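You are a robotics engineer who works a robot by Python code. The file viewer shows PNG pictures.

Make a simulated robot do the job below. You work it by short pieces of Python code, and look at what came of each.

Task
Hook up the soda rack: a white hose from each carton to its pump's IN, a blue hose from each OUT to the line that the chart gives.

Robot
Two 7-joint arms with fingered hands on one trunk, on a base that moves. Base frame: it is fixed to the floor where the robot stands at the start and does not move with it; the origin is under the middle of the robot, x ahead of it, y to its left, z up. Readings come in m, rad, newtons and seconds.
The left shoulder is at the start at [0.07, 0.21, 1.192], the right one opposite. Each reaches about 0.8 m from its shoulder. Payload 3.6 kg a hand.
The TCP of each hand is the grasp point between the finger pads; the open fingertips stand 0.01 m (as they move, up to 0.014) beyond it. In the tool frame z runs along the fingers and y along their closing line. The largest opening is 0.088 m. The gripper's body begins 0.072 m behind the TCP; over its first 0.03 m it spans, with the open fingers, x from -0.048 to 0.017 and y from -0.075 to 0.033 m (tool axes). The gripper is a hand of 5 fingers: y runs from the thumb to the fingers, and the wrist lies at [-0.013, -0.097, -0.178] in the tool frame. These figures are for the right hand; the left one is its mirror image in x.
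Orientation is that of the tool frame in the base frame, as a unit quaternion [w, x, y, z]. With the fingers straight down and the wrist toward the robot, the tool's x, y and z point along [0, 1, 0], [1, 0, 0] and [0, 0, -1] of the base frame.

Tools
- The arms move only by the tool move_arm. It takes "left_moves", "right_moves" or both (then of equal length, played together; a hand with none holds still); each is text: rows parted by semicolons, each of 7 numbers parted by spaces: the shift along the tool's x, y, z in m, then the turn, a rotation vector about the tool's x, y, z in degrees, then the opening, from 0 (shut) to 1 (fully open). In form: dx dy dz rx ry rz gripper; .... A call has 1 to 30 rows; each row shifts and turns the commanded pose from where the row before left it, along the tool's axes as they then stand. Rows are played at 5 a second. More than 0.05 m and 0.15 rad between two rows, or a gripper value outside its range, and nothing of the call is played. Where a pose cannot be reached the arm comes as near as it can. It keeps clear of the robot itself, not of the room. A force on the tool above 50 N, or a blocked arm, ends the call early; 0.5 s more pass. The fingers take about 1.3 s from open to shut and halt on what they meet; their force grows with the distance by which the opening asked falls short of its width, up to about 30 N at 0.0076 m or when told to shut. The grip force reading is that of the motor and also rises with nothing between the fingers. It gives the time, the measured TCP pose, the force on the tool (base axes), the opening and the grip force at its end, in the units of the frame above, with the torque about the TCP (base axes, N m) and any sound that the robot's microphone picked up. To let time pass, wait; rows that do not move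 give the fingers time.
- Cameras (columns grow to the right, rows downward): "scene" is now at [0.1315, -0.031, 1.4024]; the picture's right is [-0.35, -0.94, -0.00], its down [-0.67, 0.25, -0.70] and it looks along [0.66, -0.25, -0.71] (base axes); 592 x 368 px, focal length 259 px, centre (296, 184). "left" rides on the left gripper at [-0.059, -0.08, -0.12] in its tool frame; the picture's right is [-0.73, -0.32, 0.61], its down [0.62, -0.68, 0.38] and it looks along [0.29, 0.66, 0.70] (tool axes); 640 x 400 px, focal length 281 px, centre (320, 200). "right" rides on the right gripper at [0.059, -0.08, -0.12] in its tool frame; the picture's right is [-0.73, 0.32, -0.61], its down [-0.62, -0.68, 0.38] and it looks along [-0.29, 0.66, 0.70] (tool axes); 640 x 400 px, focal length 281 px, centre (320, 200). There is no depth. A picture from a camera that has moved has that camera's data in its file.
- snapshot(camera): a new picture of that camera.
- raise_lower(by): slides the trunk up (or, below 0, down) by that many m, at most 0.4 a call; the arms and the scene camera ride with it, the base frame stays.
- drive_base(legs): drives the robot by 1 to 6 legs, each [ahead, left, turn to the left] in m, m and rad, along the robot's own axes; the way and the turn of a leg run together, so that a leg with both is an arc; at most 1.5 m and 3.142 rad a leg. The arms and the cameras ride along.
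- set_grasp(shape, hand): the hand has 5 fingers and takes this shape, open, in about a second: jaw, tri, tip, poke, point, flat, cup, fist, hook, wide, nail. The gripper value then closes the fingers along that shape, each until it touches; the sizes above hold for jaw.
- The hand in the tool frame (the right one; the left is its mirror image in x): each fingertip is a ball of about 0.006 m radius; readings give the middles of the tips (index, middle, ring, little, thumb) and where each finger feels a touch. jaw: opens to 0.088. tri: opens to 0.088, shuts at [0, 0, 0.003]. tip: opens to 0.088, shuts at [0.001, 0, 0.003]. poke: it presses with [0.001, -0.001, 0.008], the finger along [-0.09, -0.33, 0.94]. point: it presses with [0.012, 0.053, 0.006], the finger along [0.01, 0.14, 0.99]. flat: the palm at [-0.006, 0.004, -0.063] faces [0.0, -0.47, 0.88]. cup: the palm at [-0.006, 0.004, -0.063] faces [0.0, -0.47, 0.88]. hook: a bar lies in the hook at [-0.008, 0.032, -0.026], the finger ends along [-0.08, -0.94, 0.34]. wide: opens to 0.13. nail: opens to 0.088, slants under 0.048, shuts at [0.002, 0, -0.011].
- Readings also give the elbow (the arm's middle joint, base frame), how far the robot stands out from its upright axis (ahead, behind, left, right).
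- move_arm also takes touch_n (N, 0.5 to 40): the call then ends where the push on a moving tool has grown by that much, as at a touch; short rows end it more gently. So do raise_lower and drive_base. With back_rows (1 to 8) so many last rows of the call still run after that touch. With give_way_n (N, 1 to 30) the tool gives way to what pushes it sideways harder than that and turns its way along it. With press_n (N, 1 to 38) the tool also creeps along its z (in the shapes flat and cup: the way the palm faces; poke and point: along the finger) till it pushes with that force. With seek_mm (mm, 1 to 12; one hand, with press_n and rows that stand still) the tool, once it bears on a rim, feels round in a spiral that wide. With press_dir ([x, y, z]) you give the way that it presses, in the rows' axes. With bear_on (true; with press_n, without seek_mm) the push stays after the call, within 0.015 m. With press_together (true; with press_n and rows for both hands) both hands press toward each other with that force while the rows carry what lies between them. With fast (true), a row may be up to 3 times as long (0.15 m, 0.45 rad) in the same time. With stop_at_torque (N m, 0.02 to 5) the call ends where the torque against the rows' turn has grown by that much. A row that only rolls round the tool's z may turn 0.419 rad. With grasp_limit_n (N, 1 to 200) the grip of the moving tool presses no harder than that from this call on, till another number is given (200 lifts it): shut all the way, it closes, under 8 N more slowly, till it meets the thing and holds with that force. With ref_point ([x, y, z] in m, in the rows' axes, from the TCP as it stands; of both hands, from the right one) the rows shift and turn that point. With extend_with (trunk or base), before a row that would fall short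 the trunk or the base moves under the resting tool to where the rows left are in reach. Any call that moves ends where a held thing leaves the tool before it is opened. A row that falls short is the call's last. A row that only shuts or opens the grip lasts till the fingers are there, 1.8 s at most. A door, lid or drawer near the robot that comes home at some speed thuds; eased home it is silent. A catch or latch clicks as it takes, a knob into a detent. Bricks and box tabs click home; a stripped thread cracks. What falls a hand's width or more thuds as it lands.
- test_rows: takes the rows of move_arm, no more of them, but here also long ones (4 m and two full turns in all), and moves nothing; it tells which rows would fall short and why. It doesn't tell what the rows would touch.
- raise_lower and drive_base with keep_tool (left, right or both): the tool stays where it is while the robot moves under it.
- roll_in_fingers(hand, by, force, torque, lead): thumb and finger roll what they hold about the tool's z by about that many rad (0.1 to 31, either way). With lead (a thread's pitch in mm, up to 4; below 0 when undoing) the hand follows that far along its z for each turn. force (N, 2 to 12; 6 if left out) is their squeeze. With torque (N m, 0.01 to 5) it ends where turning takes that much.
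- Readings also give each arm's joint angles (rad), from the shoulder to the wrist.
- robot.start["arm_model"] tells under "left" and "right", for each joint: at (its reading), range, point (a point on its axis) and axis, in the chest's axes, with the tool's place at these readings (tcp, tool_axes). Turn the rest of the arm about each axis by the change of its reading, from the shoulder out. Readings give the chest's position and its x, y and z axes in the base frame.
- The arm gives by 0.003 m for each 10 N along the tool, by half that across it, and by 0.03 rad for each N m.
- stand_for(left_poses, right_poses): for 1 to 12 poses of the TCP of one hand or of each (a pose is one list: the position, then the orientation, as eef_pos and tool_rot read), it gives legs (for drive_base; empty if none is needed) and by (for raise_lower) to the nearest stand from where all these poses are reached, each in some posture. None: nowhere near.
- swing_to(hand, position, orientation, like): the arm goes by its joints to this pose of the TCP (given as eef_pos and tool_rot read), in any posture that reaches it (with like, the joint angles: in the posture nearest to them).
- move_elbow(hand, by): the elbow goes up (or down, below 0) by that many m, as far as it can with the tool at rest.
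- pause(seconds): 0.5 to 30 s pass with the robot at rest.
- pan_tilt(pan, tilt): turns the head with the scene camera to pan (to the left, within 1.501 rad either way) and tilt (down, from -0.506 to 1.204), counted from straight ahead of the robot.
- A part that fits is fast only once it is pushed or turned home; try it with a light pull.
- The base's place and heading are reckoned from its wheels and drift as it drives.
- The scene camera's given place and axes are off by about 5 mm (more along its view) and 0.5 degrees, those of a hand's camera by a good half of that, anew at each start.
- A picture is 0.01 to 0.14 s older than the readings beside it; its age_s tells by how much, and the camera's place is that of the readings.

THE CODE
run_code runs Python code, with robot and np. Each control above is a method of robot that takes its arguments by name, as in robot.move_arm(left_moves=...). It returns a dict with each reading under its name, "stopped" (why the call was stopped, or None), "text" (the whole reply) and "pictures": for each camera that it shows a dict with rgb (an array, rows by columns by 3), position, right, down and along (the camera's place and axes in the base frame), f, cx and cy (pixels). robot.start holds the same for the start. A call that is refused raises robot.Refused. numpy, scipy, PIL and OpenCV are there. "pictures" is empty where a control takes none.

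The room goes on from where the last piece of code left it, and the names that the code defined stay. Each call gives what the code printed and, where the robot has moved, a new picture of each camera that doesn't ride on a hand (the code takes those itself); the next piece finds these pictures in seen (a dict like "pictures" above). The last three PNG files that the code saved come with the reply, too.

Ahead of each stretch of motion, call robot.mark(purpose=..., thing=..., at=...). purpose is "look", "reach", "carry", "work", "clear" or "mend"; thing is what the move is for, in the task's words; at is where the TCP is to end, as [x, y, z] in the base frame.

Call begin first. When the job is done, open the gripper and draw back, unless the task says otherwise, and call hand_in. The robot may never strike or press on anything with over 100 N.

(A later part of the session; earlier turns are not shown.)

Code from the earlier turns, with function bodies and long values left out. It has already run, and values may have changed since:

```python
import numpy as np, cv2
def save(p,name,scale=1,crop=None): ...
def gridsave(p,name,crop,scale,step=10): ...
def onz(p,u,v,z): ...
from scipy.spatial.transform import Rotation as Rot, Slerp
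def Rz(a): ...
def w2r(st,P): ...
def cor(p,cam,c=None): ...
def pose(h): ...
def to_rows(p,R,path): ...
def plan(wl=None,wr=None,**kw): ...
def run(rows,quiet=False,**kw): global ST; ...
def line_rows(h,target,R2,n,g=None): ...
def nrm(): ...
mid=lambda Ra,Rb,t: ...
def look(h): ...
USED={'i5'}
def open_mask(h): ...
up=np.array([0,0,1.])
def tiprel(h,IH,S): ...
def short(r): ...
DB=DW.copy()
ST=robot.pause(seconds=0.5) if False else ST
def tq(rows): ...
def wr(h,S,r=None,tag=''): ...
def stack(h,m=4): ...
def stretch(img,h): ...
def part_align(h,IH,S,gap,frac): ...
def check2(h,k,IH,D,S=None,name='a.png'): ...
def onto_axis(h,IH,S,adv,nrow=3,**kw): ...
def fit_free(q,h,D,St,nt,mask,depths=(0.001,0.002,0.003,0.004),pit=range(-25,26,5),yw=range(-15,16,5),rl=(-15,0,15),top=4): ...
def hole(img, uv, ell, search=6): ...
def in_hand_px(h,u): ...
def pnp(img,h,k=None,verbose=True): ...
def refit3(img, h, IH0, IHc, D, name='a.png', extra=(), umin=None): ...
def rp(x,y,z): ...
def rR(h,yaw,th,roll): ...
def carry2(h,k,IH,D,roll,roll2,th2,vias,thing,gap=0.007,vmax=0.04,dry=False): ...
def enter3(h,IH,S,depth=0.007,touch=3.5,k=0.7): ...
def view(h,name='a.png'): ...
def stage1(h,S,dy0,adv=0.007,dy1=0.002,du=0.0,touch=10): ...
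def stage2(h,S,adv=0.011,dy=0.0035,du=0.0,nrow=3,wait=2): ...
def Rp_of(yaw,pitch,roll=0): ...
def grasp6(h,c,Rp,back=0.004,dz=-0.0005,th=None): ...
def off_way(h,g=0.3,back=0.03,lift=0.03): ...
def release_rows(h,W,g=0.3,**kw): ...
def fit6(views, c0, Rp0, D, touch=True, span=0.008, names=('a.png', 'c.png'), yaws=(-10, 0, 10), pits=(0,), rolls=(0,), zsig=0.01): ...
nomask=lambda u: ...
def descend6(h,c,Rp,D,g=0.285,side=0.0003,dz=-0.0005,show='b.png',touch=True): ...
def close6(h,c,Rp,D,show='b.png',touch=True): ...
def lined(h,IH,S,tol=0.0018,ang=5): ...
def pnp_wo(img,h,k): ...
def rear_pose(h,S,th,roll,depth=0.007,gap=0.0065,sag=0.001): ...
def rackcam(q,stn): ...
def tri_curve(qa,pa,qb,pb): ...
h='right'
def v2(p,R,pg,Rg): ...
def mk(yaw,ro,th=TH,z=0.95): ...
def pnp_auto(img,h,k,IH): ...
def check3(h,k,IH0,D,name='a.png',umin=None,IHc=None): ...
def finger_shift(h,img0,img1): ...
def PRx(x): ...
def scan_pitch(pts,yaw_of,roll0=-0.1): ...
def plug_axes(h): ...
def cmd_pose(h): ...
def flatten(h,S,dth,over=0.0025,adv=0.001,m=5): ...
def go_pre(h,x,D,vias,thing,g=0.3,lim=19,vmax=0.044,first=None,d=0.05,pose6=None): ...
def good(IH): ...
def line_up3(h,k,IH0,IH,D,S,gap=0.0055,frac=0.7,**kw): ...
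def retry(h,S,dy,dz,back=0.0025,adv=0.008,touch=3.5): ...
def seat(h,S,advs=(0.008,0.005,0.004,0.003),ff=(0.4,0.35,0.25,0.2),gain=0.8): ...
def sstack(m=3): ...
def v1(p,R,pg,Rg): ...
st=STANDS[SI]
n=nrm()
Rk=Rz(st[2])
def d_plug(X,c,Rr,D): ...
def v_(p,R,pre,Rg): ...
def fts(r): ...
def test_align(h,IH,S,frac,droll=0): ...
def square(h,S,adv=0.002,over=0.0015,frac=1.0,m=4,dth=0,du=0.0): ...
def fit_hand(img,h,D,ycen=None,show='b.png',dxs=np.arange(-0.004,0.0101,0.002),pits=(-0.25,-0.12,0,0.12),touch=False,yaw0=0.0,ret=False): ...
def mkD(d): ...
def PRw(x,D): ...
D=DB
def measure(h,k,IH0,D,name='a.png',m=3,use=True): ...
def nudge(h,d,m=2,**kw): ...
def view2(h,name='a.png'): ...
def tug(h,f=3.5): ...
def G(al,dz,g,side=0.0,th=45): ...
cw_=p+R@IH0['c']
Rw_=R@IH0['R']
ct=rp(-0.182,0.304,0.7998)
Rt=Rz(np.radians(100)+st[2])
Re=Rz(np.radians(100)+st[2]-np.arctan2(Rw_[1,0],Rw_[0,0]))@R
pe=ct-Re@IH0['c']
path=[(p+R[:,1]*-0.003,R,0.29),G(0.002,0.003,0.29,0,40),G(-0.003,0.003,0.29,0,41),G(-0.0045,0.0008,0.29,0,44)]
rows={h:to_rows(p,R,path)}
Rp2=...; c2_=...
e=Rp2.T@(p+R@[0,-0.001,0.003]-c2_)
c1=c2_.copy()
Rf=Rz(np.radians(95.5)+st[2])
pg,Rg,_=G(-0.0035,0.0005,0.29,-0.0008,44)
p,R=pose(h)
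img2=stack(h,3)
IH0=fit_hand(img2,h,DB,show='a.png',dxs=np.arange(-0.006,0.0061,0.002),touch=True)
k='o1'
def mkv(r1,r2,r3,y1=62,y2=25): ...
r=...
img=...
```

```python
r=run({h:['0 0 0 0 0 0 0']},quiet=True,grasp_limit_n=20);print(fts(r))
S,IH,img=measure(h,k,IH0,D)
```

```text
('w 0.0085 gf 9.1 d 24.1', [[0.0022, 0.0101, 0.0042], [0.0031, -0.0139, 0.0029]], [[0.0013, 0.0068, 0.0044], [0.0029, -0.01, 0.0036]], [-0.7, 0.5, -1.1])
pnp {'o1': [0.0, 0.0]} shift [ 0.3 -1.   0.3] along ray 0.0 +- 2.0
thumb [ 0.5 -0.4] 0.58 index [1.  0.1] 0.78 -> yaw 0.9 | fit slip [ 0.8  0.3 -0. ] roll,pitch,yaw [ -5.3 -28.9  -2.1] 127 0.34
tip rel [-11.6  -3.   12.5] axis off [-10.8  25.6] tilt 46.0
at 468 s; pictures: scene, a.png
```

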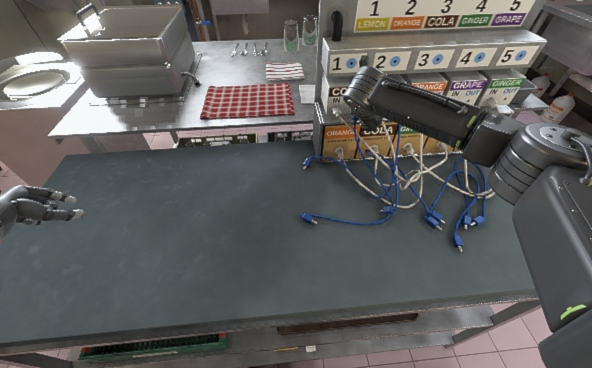

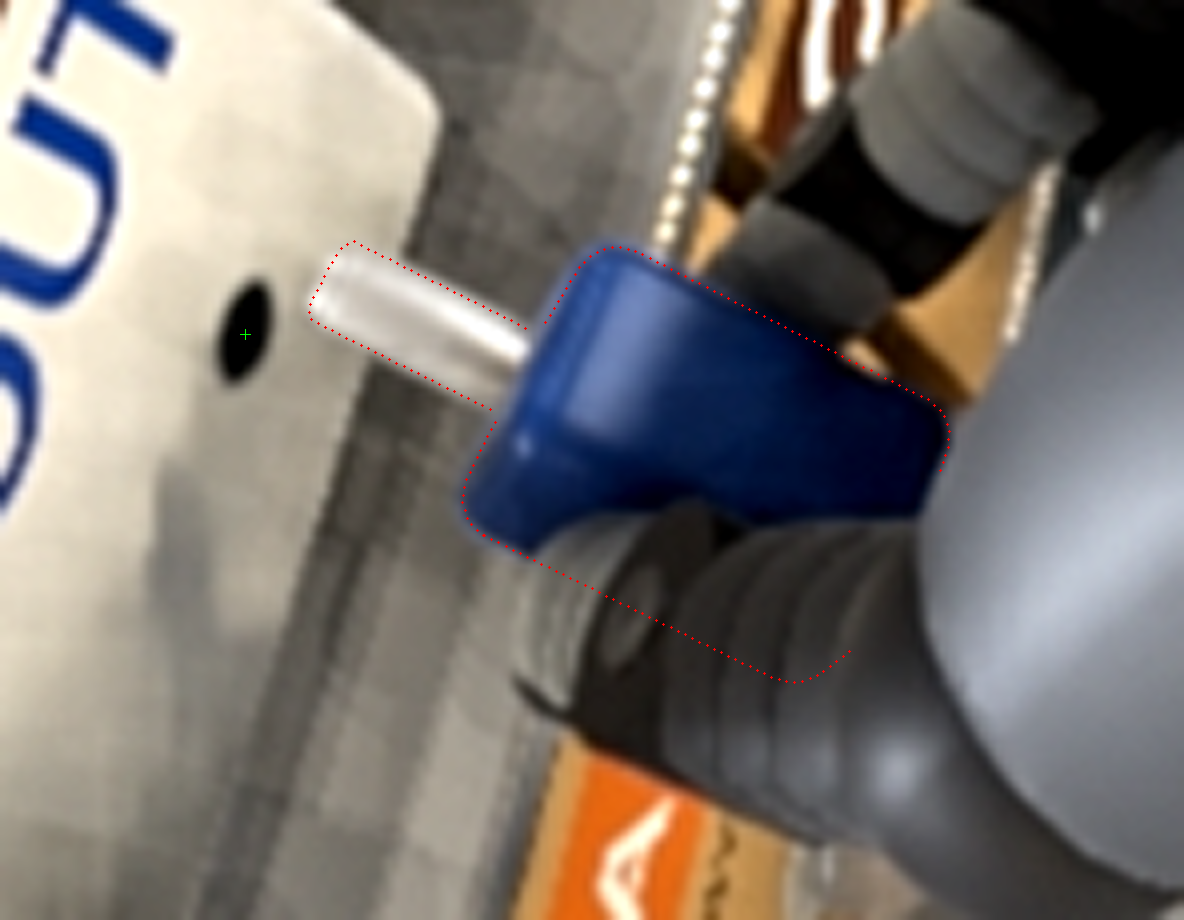

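```python
r=run({h:['0 0 0 0 0 0 0.04']},quiet=True);print(fts(r),r['time_s'])
r=run({h:['0 0 0 0 0 0 0']},quiet=True);print(fts(r),r['time_s'])
print(r['text'][:600])
view2(h)
```

```text
('w 0.0084 gf 8.5 d 26.0', [[-0.0002, 0.0102, 0.0045], [0.0033, -0.0155, 0.0032]], [[0.0005, 0.0069, 0.0046], [0.0033, -0.0099, 0.0029]], [-0.1, 1.2, 0.4]) 472.6
('w 0.0087 gf 9.3 d 26.0', [[-0.0002, 0.0102, 0.0045], [0.0033, -0.0155, 0.0032]], [[0.001, 0.0062, 0.0037], [0.0016, -0.0103, 0.0028]], [-0.3, -0.6, -0.3]) 473.4
time_s: 473.4
left_eef_pos: [0.7114, 0.3344, 1.0168]
left_tool_rot: [0.302, 0.456, 0.82, -0.167]
left_contact_force: [0.4, -0.8, 0.0]
left_mean force: [0.1, 0.0, -0.29]
left_wrist_torque: [0.03, 0.0, 0.02]
left_gripper_width: 0.0286
left_grip_force: 0.1
left_shape: tip
left_fingertips: [[-0.0001, 0.0201, 0.004], [0.007, -0.0039, -0.0397], [0.0212, -0.0055, -0.0467], [0.03, -0.0072, -0.0525], [-0.0005, -0.0212, 0.0026]]
left_joint angles: [0.639, 1.874, -0.909, 2.354, 0.684, -0.574, 2.117]
left_elbow: [0.3338, 0.5444, 1.2394]
right_eef_pos: [0.8982, -0.2858, 0.9842]
right_tool_rot: [-0.164, 0.8
at 475 s; pictures: scene, a.png
```

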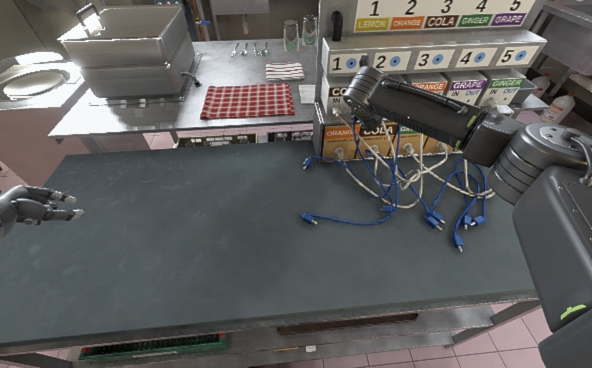

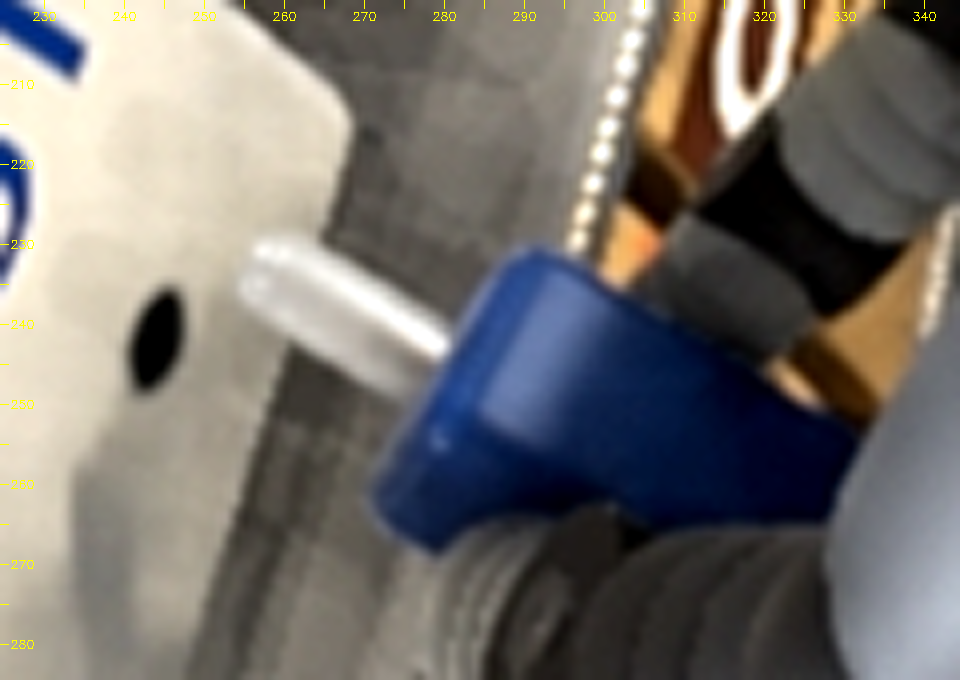

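```python
S0=sstack(3);gridsave(S0,'a.png',(285,100,465,245),6)
```

```text
at 480 s; pictures: a.png
```

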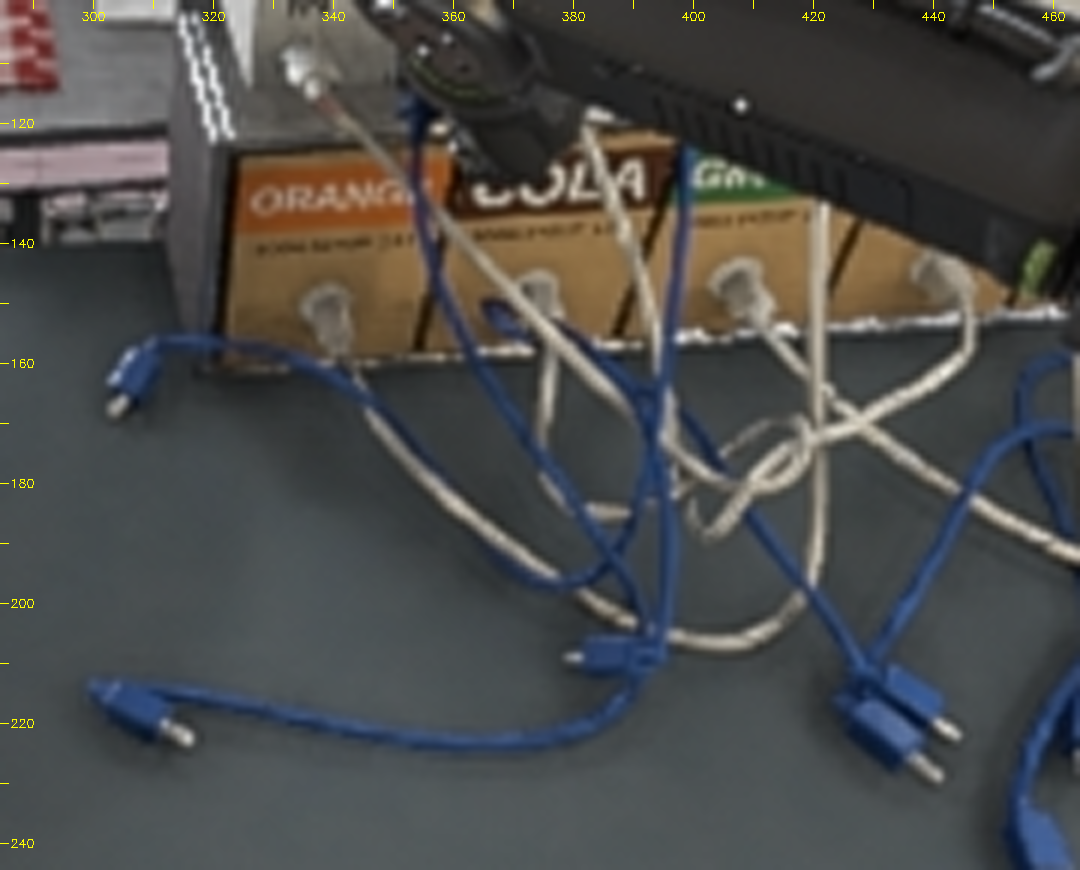

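```python
p,R=pose(h);piv=np.array([0.001,-0.002,0.003])
def PP(x,y,z,yaw,th,ro=0,g=0):
    R_=rR(h,yaw,th,ro);return (rp(x,y,z)-R_@piv,R_,g)
W=[(p-n*0.04,R,0),PP(-0.14,0.23,0.96,18,42,26),PP(-0.165,0.30,0.88,55,38,10),PP(-0.152,0.335,0.825,72,35),PP(-0.148,0.345,0.7995,72,35)]
rows=plan(wr=W,vmax=0.035);txt=tq(rows);print(len(rows[h]),txt)
if 'every row' in txt:
    robot.mark(purpose='mend',thing='blue hose for COLA, laid down for a fresh grip',at=W[-1][0].tolist())
    r=run(rows,quiet=True);short(r);print(r['stopped'],fts(r));p,R=pose(h);print(w2r(st,p+R@piv))
view2(h)
```

```text
15 every row is in reach
None ('w 0.0070 gf 15.7 d 17.0', [[0.0024, 0.0059, 0.0031], [0.0031, -0.0111, 0.0021]], [[0.0028, 0.0066, 0.0037], [0.003, -0.0108, 0.0017]], [0.2, 0.5, 1.6])
[-0.1487  0.3441  0.7962]
at 489 s; pictures: scene, a.png
```

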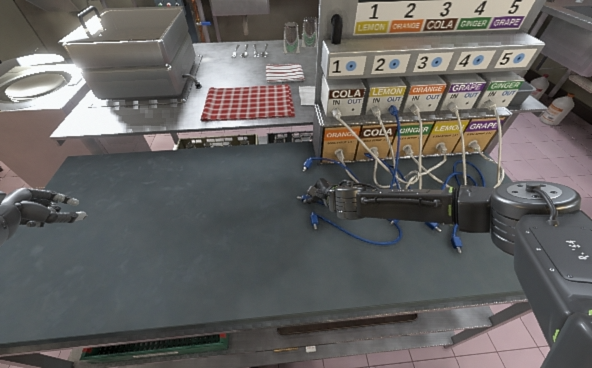

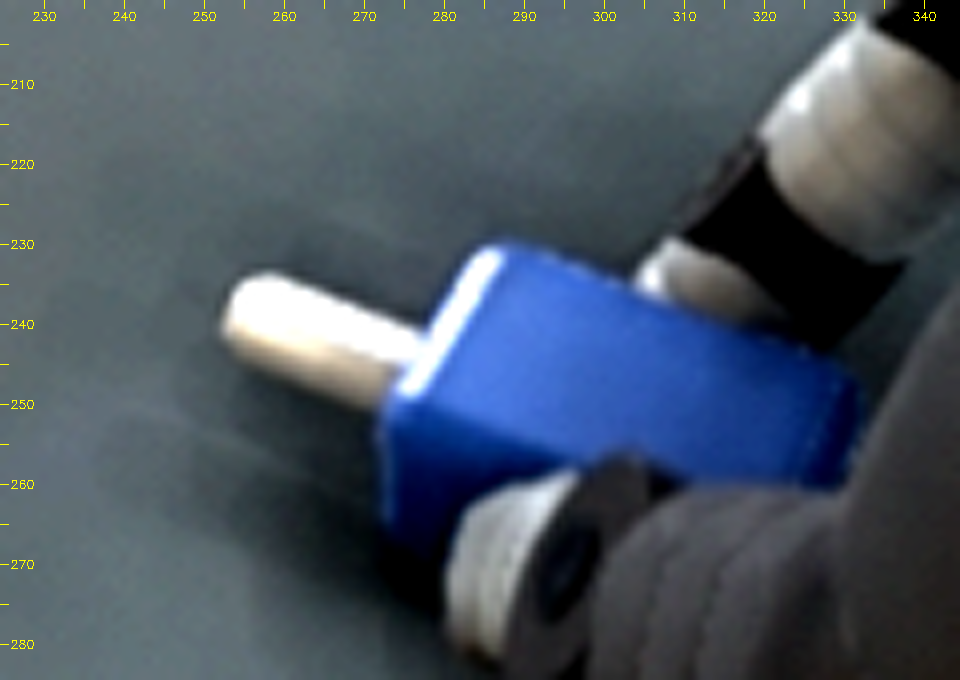

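```python
p,R=pose(h);Rf=Rz(np.radians(72)+st[2]);c1=p+R@piv+Rf@[0.001,0,0];c1[2]=0.7988
path=[(p+R[:,1]*-0.002+up*0.001,R,0.29),G(-0.003,0.001,0.29,0,40),G(-0.006,0.0,0.29,0,45)]
rows={h:to_rows(p,R,path)};print(len(path),tq(rows))
r=run(rows,quiet=True,grasp_limit_n=19);short(r);p,R=pose(h);print('err',(Rf.T@(p-path[-1][0])*1e3).round(1),r[h+'_contact_force'],r.get(h+'_touch'),r['stopped'])
look(h);img=stack(h,2)
c2_,Rp2=fit6([(cor(img,h),open_mask(h),1)],c1,Rf,DB,rolls=(0,),yaws=(-10,0,10),pits=(0,),names=('a.png',None),span=0.006)
e=Rp2.T@(p+R@[0,-0.001,0.003]-c2_);print('pinch in plug frame',(e*1e3).round(1))
```

```text
3 every row is in reach
err [-1.2 -1.6 -0.5] [-0.3, 0.1, 0.2] None None
-14.65 [-0.1527  0.3399  0.7996] yaw,pitch,roll [67.  -1.2 -6.3] 0.45 112
-14.63 [-0.1528  0.3398  0.7998] yaw,pitch,roll [67.2 -1.4 -7.8] 0.45 113
-9.29 [-0.1517  0.3399  0.7992] yaw,pitch,roll [77.2  1.9  0.5] 0.71 66
pinch in plug frame [-1.  -2.6 -1.5]
at 490 s; pictures: scene, a.png
```

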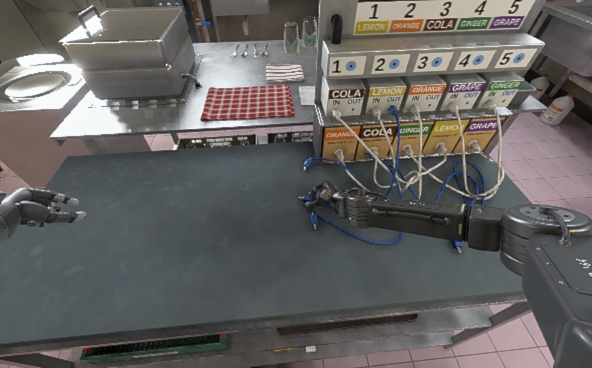

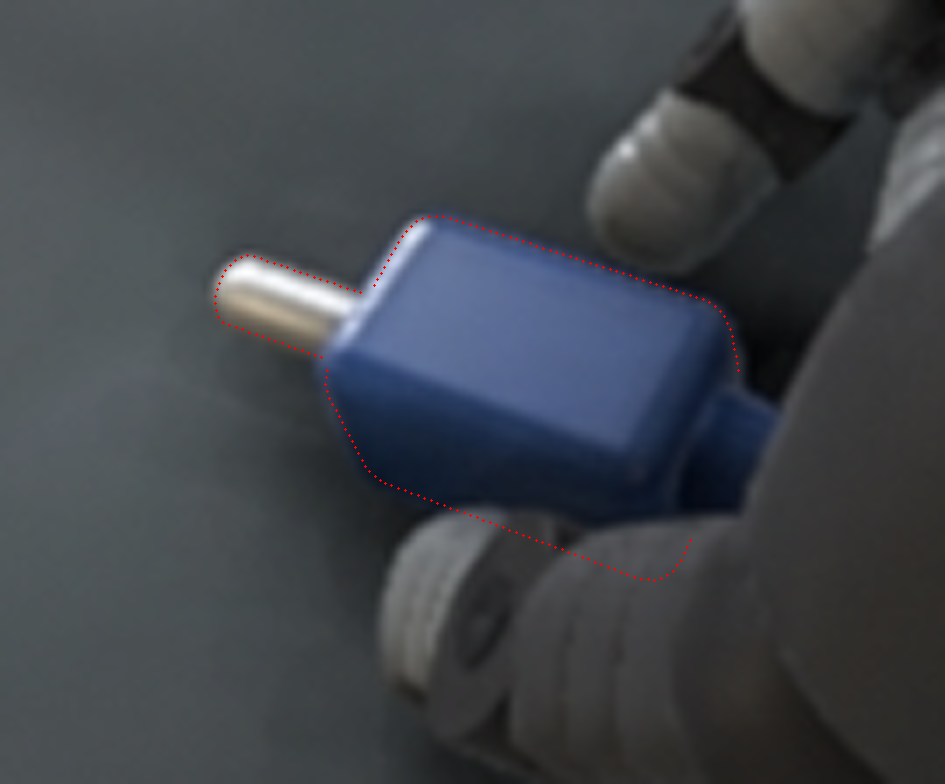

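```python
c1=c2_.copy();c1[2]=0.7990;Rf=Rz(np.radians(68)+st[2])
pg,Rg,_=G(-0.0055,0.0,0.29,0.0005,46)
r=run(line_rows(h,pg,Rg,2),quiet=True);p,R=pose(h);print('err',(Rf.T@(p-pg)*1e3).round(1),r[h+'_contact_force'],r.get(h+'_touch'))
r=run({h:['0 0 0 0 0 0 0']},quiet=True);print(fts(r))
img2=stack(h,2)
IH0=fit_hand(img2,h,DB,show='a.png',dxs=np.arange(-0.004,0.0081,0.002),touch=True,pits=(-0.1,0,0.1))
```

```text
err [1.4 0.9 1.4] [0.2, 0.1, 0.0] None
('w 0.0136 gf 19.2 d 22.1', [[0.0002, 0.0111, 0.0038], [0.0007, -0.0109, 0.0019]], [[0.0011, 0.0096, 0.0034], [0.0016, -0.007, 0.0019]], [-1.1, -0.4, 0.1])
-13.69 [ 3.4 -0.9 -1.9] [ 0.1  2.4 -1.7] 0.39 86 low 0.2
-13.68 [ 3.4 -0.9 -1.9] [ 0.   2.1 -1.4] 0.38 87 low 0.2
-13.62 [ 3.5 -1.  -2.2] [ 0.1  2.2 -1.6] 0.41 88 low -0.0
-13.28 [ 1.3 -0.  -1. ] [ 0.5 -3.1  0.7] 0.48 81 low 0.6
pinch in plug frame [-6.8  0.7  1. ]
at 492 s; pictures: scene, a.png
```

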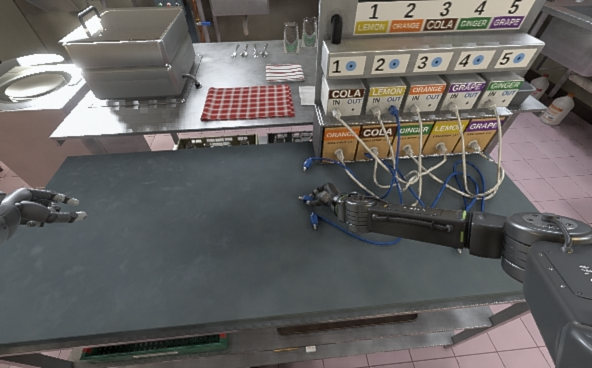

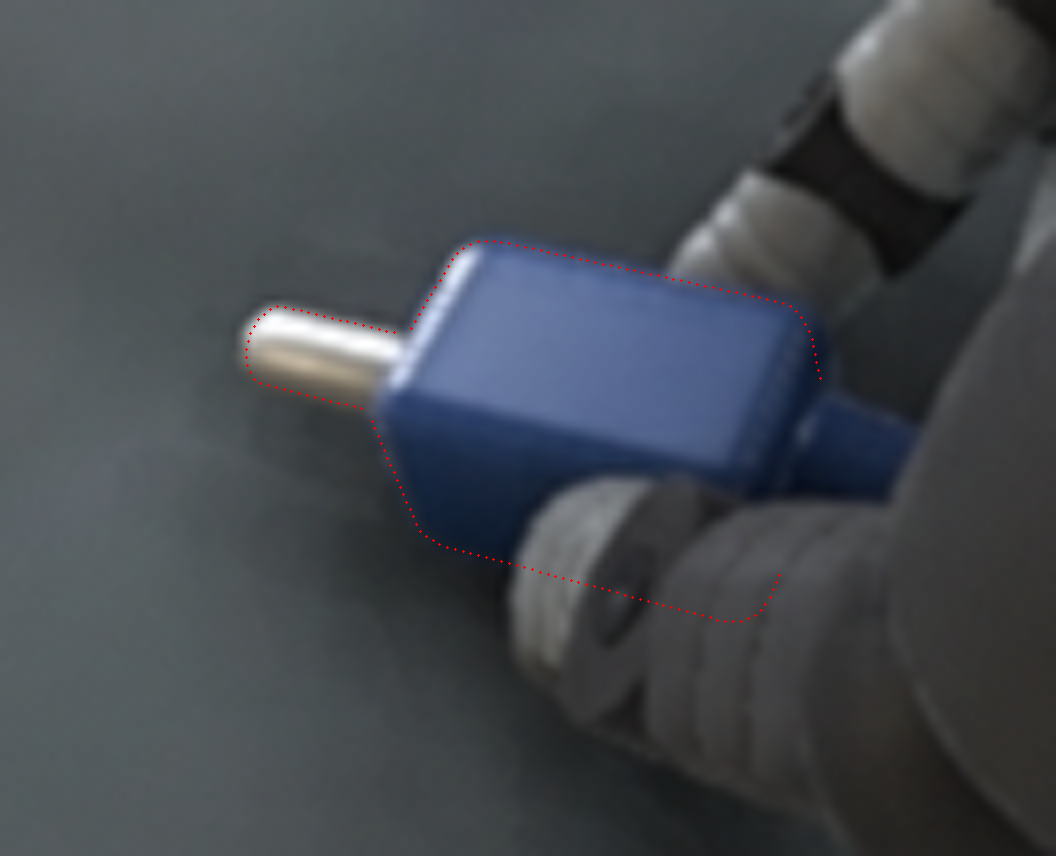

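```python
k='o1';TH=43
def mkv(r1,r2,r3,y1=52,y2=22):
    def v(p,R,pi,Ri):
        return [(p+up*0.04,R,0),(rp(-0.175,0.29,0.89),rR(h,y1,45,r1),0),(rp(-0.165,0.225,0.96),rR(h,y2,44,r2),0),(rp(-0.12,0.2,0.988),rR(h,4,43,r3),0),(pi-n*0.04+up*0.004,Ri,0),(pi-n*0.012,Ri,0)]
    return v
r=None
for ro in (24,30):
    r=carry2(h,k,IH0,D,ro,ro,48,[mkv(15,30,ro+3),mkv(25,48,ro+12)],'blue hose to the COLA pump OUT',gap=0.008)
    if r is not None:break
if r is not None:
    S,IH,img=measure(h,k,IH0,D,m=1)
```

```text
15 rows 15 +5: every row is in reach
carried None F [-0.4, 0.0, -0.5] w 0.0119 gf 18.9 q [1.381, 0.62, -1.428, 1.361, 0.696, -1.326, 2.82] [[0.0002, 0.0111, 0.0038], [0.0, -0.0112, 0.0021]] []
pnp {'o1': [0.0, 0.0]} shift [ 0.6 -0.3  0.5] along ray 0.0 +- 2.0
thumb [ 0.3 -0.1] 0.66 index [-0.1 -0.4] 0.85 -> yaw -0.7 | fit slip [-1.   0.3 -0.1] roll,pitch,yaw [ -7.  -14.9   2.9] 122 0.44
tip rel [-11.2  -0.3  11.6] axis off [-1.9 15.3] tilt 47.4
at 497 s; pictures: scene, a.png
```

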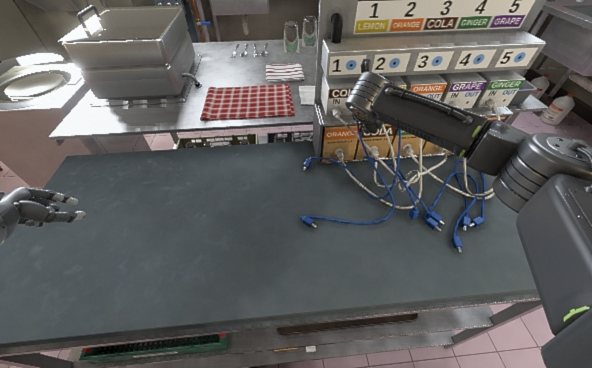

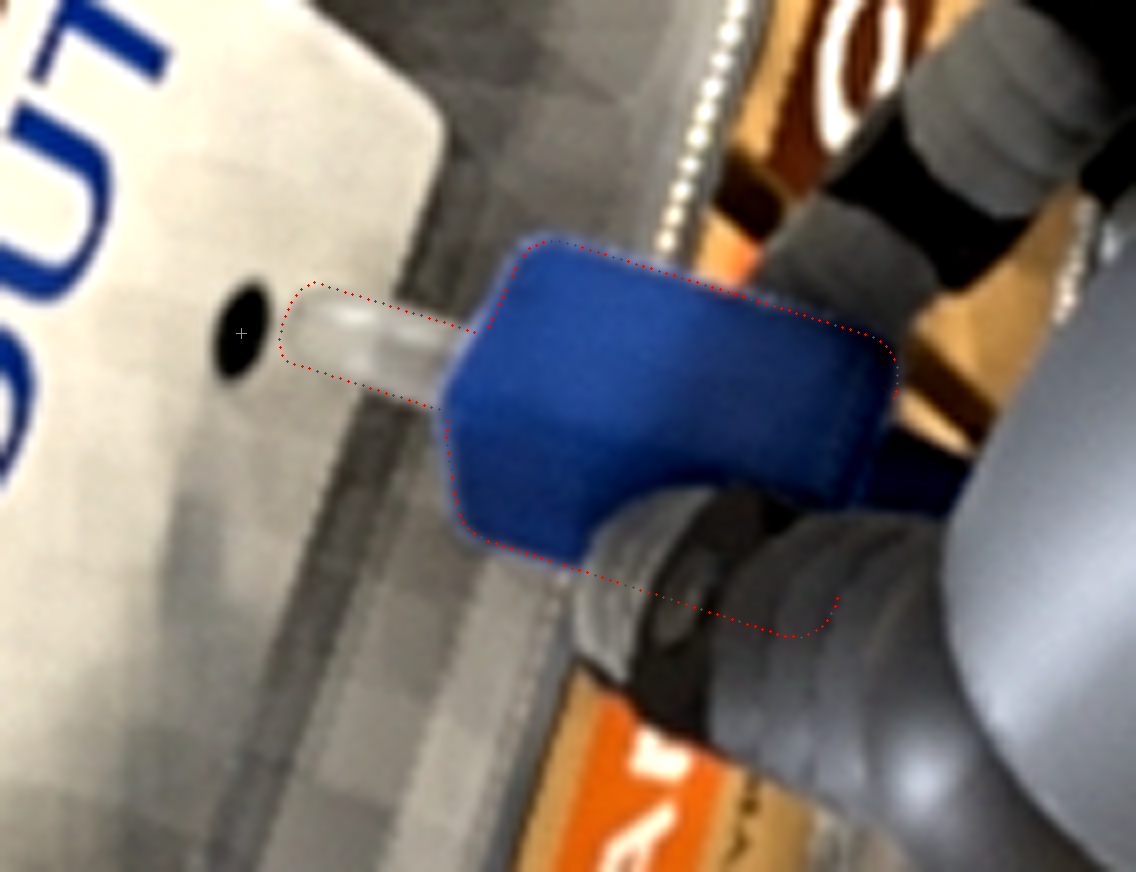

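```python
def line_up4(h,k,IH0,IH,D,S,gap=0.005,frac=0.9,dz=0.0,name='b.png',use=True):
    pi,Ri=part_align(h,IH,S+up*dz,gap,frac);p,R=pose(h);t0=p+R@IH['tip'];t1=pi+Ri@IH['tip']
    m=max(2,int(np.ceil(max(np.linalg.norm(t1-t0)/0.006,Rot.from_matrix(R.T@Ri).magnitude()/0.09))));path=[]
    for i in range(m):
        t=(i+1)/m;Rt=mid(R,Ri,t);path.append((t0+(t1-t0)*t-Rt@IH['tip'],Rt,0))
    r=run({h:to_rows(p,R,path)},quiet=True);short(r);print('pos err',(Rk.T@(pose(h)[0]-pi)*1e3).round(1),fts(r))
    return measure(h,k,IH0,D,name=name,m=1,use=use)
S,IH,img=line_up4(h,k,IH0,IH,D,S,gap=0.006,frac=0.9,dz=-0.001)
```

```text
pos err [ 0.2 -0.7 -2.7] ('w 0.0121 gf 18.4 d 23.4', [[0.0014, 0.0121, 0.0029], [0.0, -0.0112, 0.0021]], [[0.0008, 0.0086, 0.0026], [0.0014, -0.0081, 0.001]], [-0.4, -0.4, -0.9])
pnp {'o1': [-0.0, 0.0]} shift [-0.3 -0.7 -0.1] along ray 0.0 +- 2.0
thumb [ 0.9 -0.4] 0.67 index [-0.  -0.4] 0.86 -> yaw -1.7 | fit slip [-0.   0.8  0.1] roll,pitch,yaw [ -3.1 -21.2   0.7] 134 0.45
tip rel [-3.3 -2.2 -0.4] axis off [-5.2  6.4] tilt 34.2
at 503 s; pictures: scene, b.png
```

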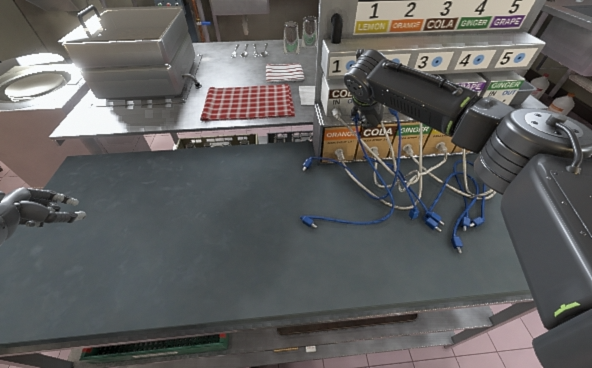

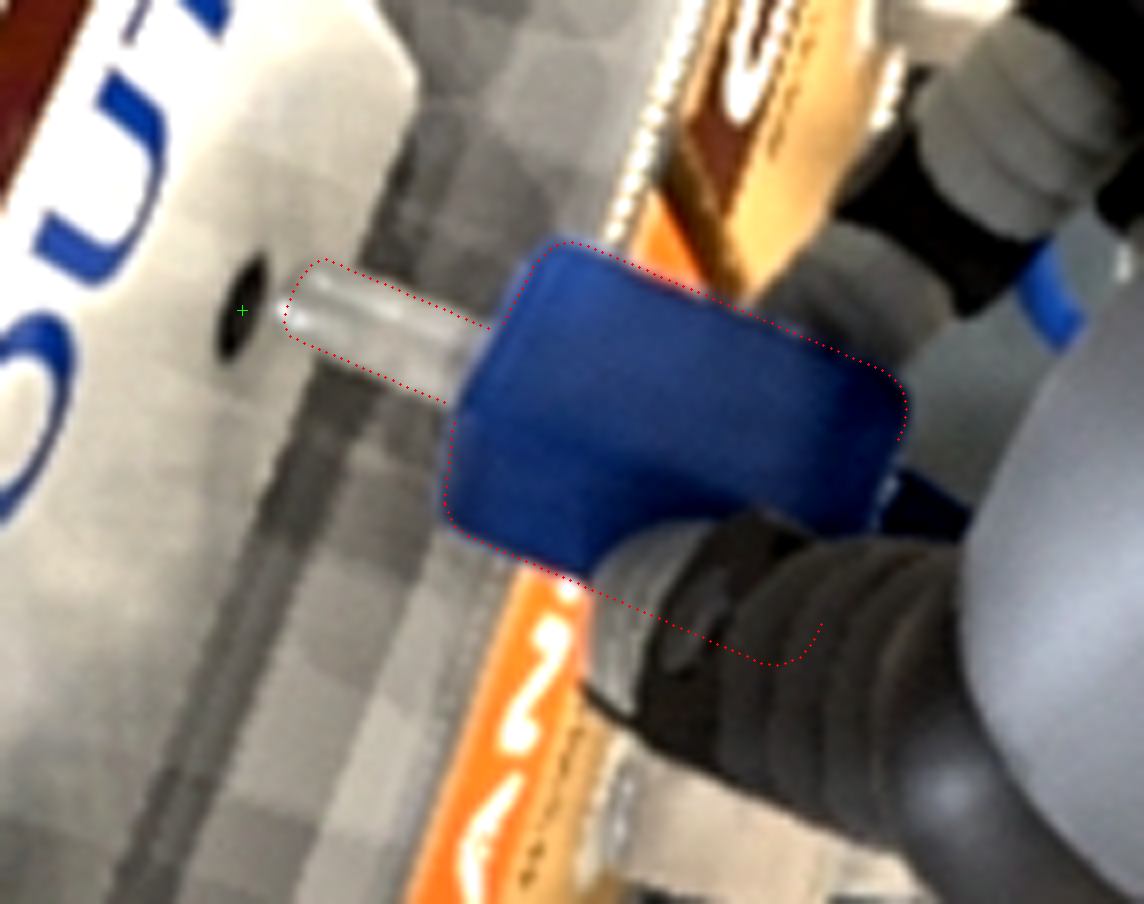

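```python
def feel(h,S,IH,dy,dz,adv,touch=2.5):
    p,R=pose(h);lat=Rk@np.array([0,dy,dz])*1e-3;ds=np.arange(0.0005,adv*1e-3+0.0011,0.002)
    r=run({h:to_rows(p,R,[(p+lat+n*d,R,0) for d in ds])},quiet=True,touch_n=touch);r['stopped']=(r['stopped'] or 'ran through')[:18];wr(h,S,r,'feel');print('  tip',tiprel(h,IH,S).round(1),'moved',(Rk.T@(pose(h)[0]-p)*1e3).round(1));return r
robot.mark(purpose='work',thing='blue hose into the COLA pump OUT',at=(pose(h)[0]+n*0.017).tolist())
feel(h,S,IH,2.2,-0.8,8.5);view2(h)
```

```text
feel stopped in row 5 ( pinch rel [-30.8   1.8  -4.5] F [-1.7 -0.3 -1.2] Ftool [-1.9  0.8 -0.1] M [ 0.03 -0.05  0.02] gf 18.6 [[1.4, 12.1, 2.9], [1.3, -10.8, 2.0]] []
  tip [ 3.1 -0.9 -1.5] moved [ 6.3  1.2 -1.1]
at 505 s; pictures: scene, a.png
```

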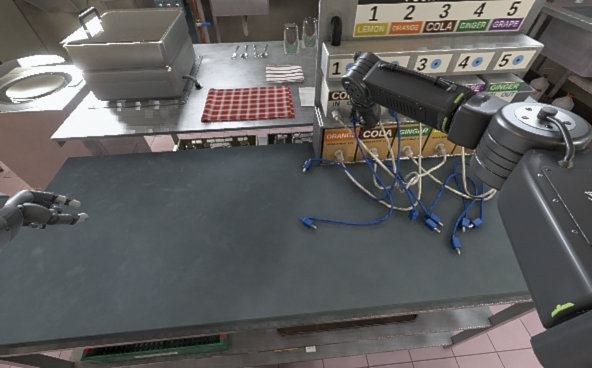

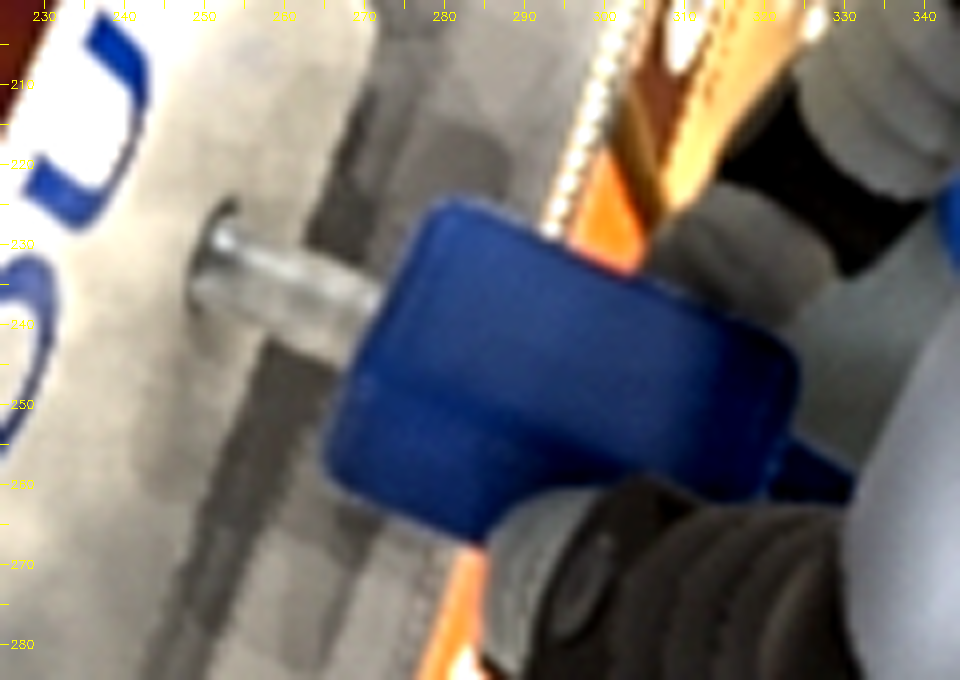

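```python
r=flatten(h,S,12,over=0.002,adv=0.002)
p,R=pose(h);d0=(S-p-R@[0,0,0.003])@n;print('pinch depth',d0)
view2(h,'b.png')
F=Rk.T@np.array(ST[h+'_contact_force'])
if d0<0.032 and np.linalg.norm(F[1:])<7:
    ok=seat(h,S);print(ok);view2(h)
```

```text
pinch lateral move [ 2.  -2.8  3.6]
flatten None pinch rel [-28.8   0.6   0. ] F [-1.8  0.5 -3.1] Ftool [-3.4  0.8  0.9] M [-0.   -0.03  0.  ] gf 18.9 [[1.4, 12.1, 2.9], [-0.1, -10.4, 2.0]] []
  tilt 45.7 0.0121
pinch depth 0.02882987109966308
seat None pinch rel [-24.4   0.7  -0.7] F [-8.9 -1.7 -2.5] Ftool [-7.3  3.  -5.3] M [-0.01  0.01  0.  ] gf 18.6 [[0.1, 12.2, 3.3], [-0.1, -10.4, 2.0]] []
seat None pinch rel [-22.2   1.4   2.4] F [-13.4  -3.7  -1.1] Ftool [-8.8  4.4 -9.9] M [-0.01  0.01  0.08] gf 18.6 [[0.2, 12.3, 2.7], [-0.4, -11.0, 2.2]] []
seat None pinch rel [-15.9   1.9   2.9] F [-13.6  -3.3  -2.2] Ftool [-9.8  4.4 -9.2] M [ 0.02 -0.06  0.06] gf 19.1 [[0.2, 12.3, 2.7], [-1.1, -9.6, 1.4]] ['heard: snap']
True
at 509 s; pictures: scene, b.png, a.png
```

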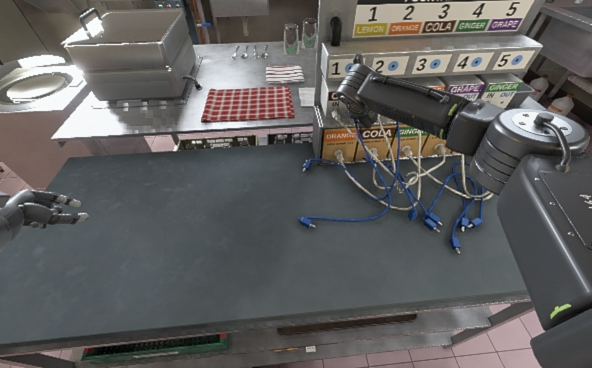

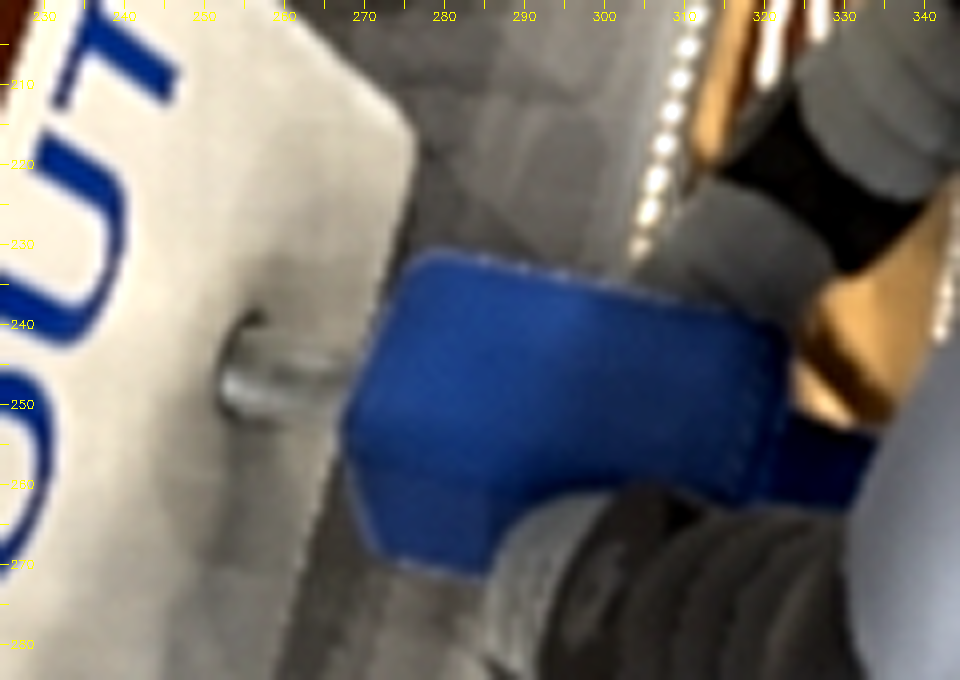

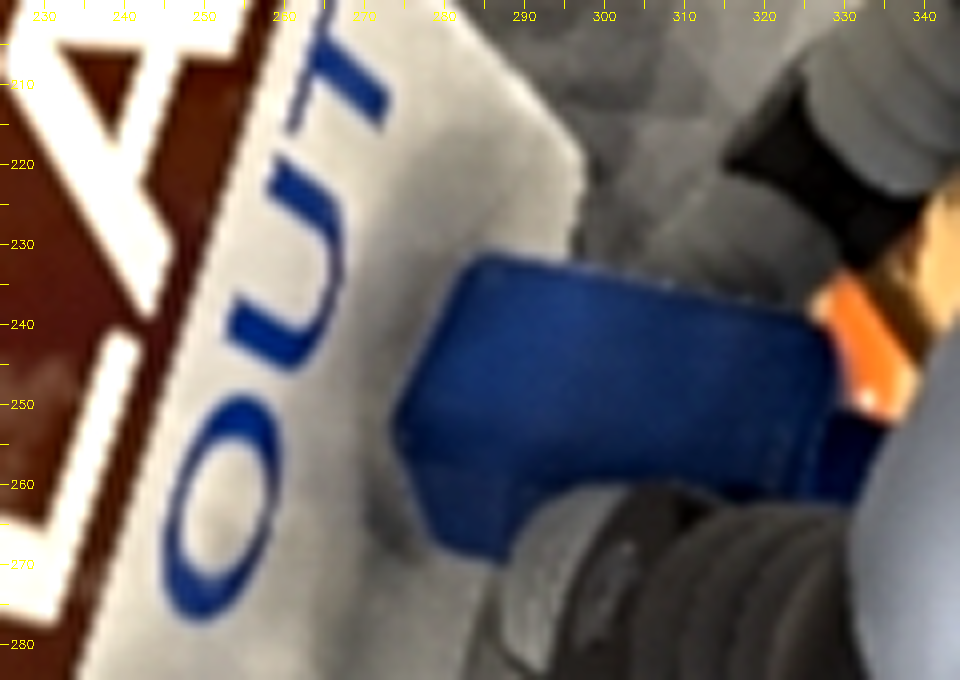

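```python
tug(h,4);USED.add('o1')
S0=sstack(4);gridsave(S0,'a.png',(285,115,500,265),5)
gridsave(S0,'b.png',(290,145,350,185),18,5)
print(ST['chest position'])
```

```text
tug: moved mm -3.6 F [ 6.2  0.  -0.5] []
[0.224, 0.0471, 1.1879]
at 510 s; pictures: scene, a.png, b.png
```

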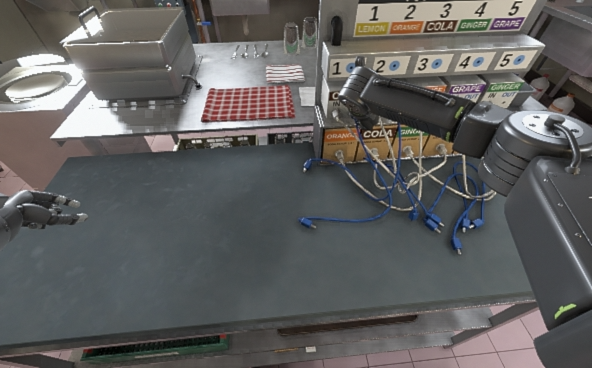

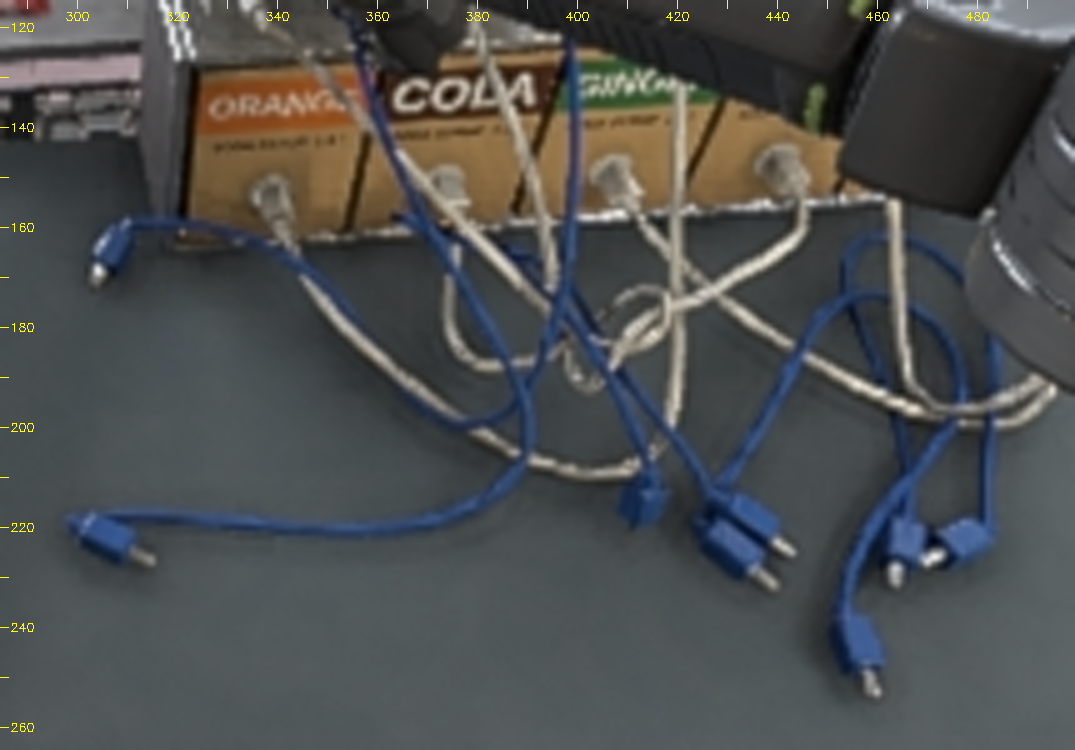

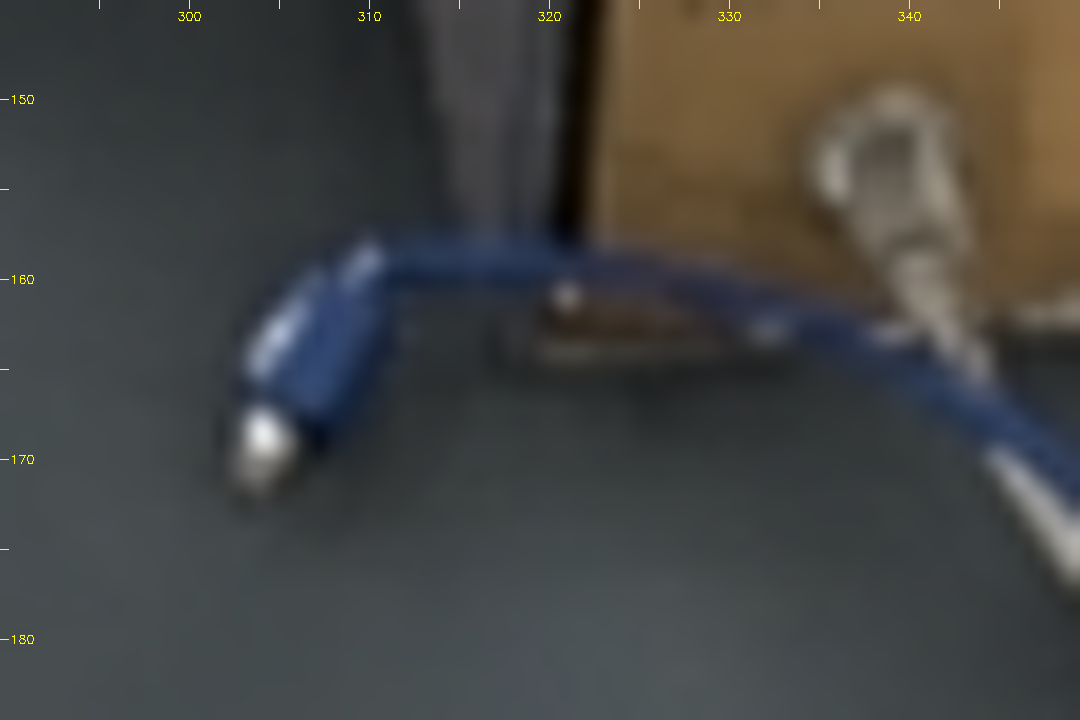

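```python
imr=stack(h,3);iml=stack('left',3)
save(imr,'a.png',2);save(iml,'b.png',2)
qs=cor(S0,'scene')
for nm,uv in (('tip',(303.3,171)),('collar',(310,158.7))):
    for z in (0.794,0.80,0.82):print(nm,z,w2r(st,onz(qs,*uv,z)).round(3))
```

```text
tip 0.794 [-0.024  0.341  0.794]
tip 0.8 [-0.029  0.342  0.8  ]
tip 0.82 [-0.049  0.345  0.82 ]
collar 0.794 [0.033 0.312 0.794]
collar 0.8 [0.026 0.313 0.8  ]
collar 0.82 [0.005 0.317 0.82 ]
at 510 s; pictures: a.png, b.png
```

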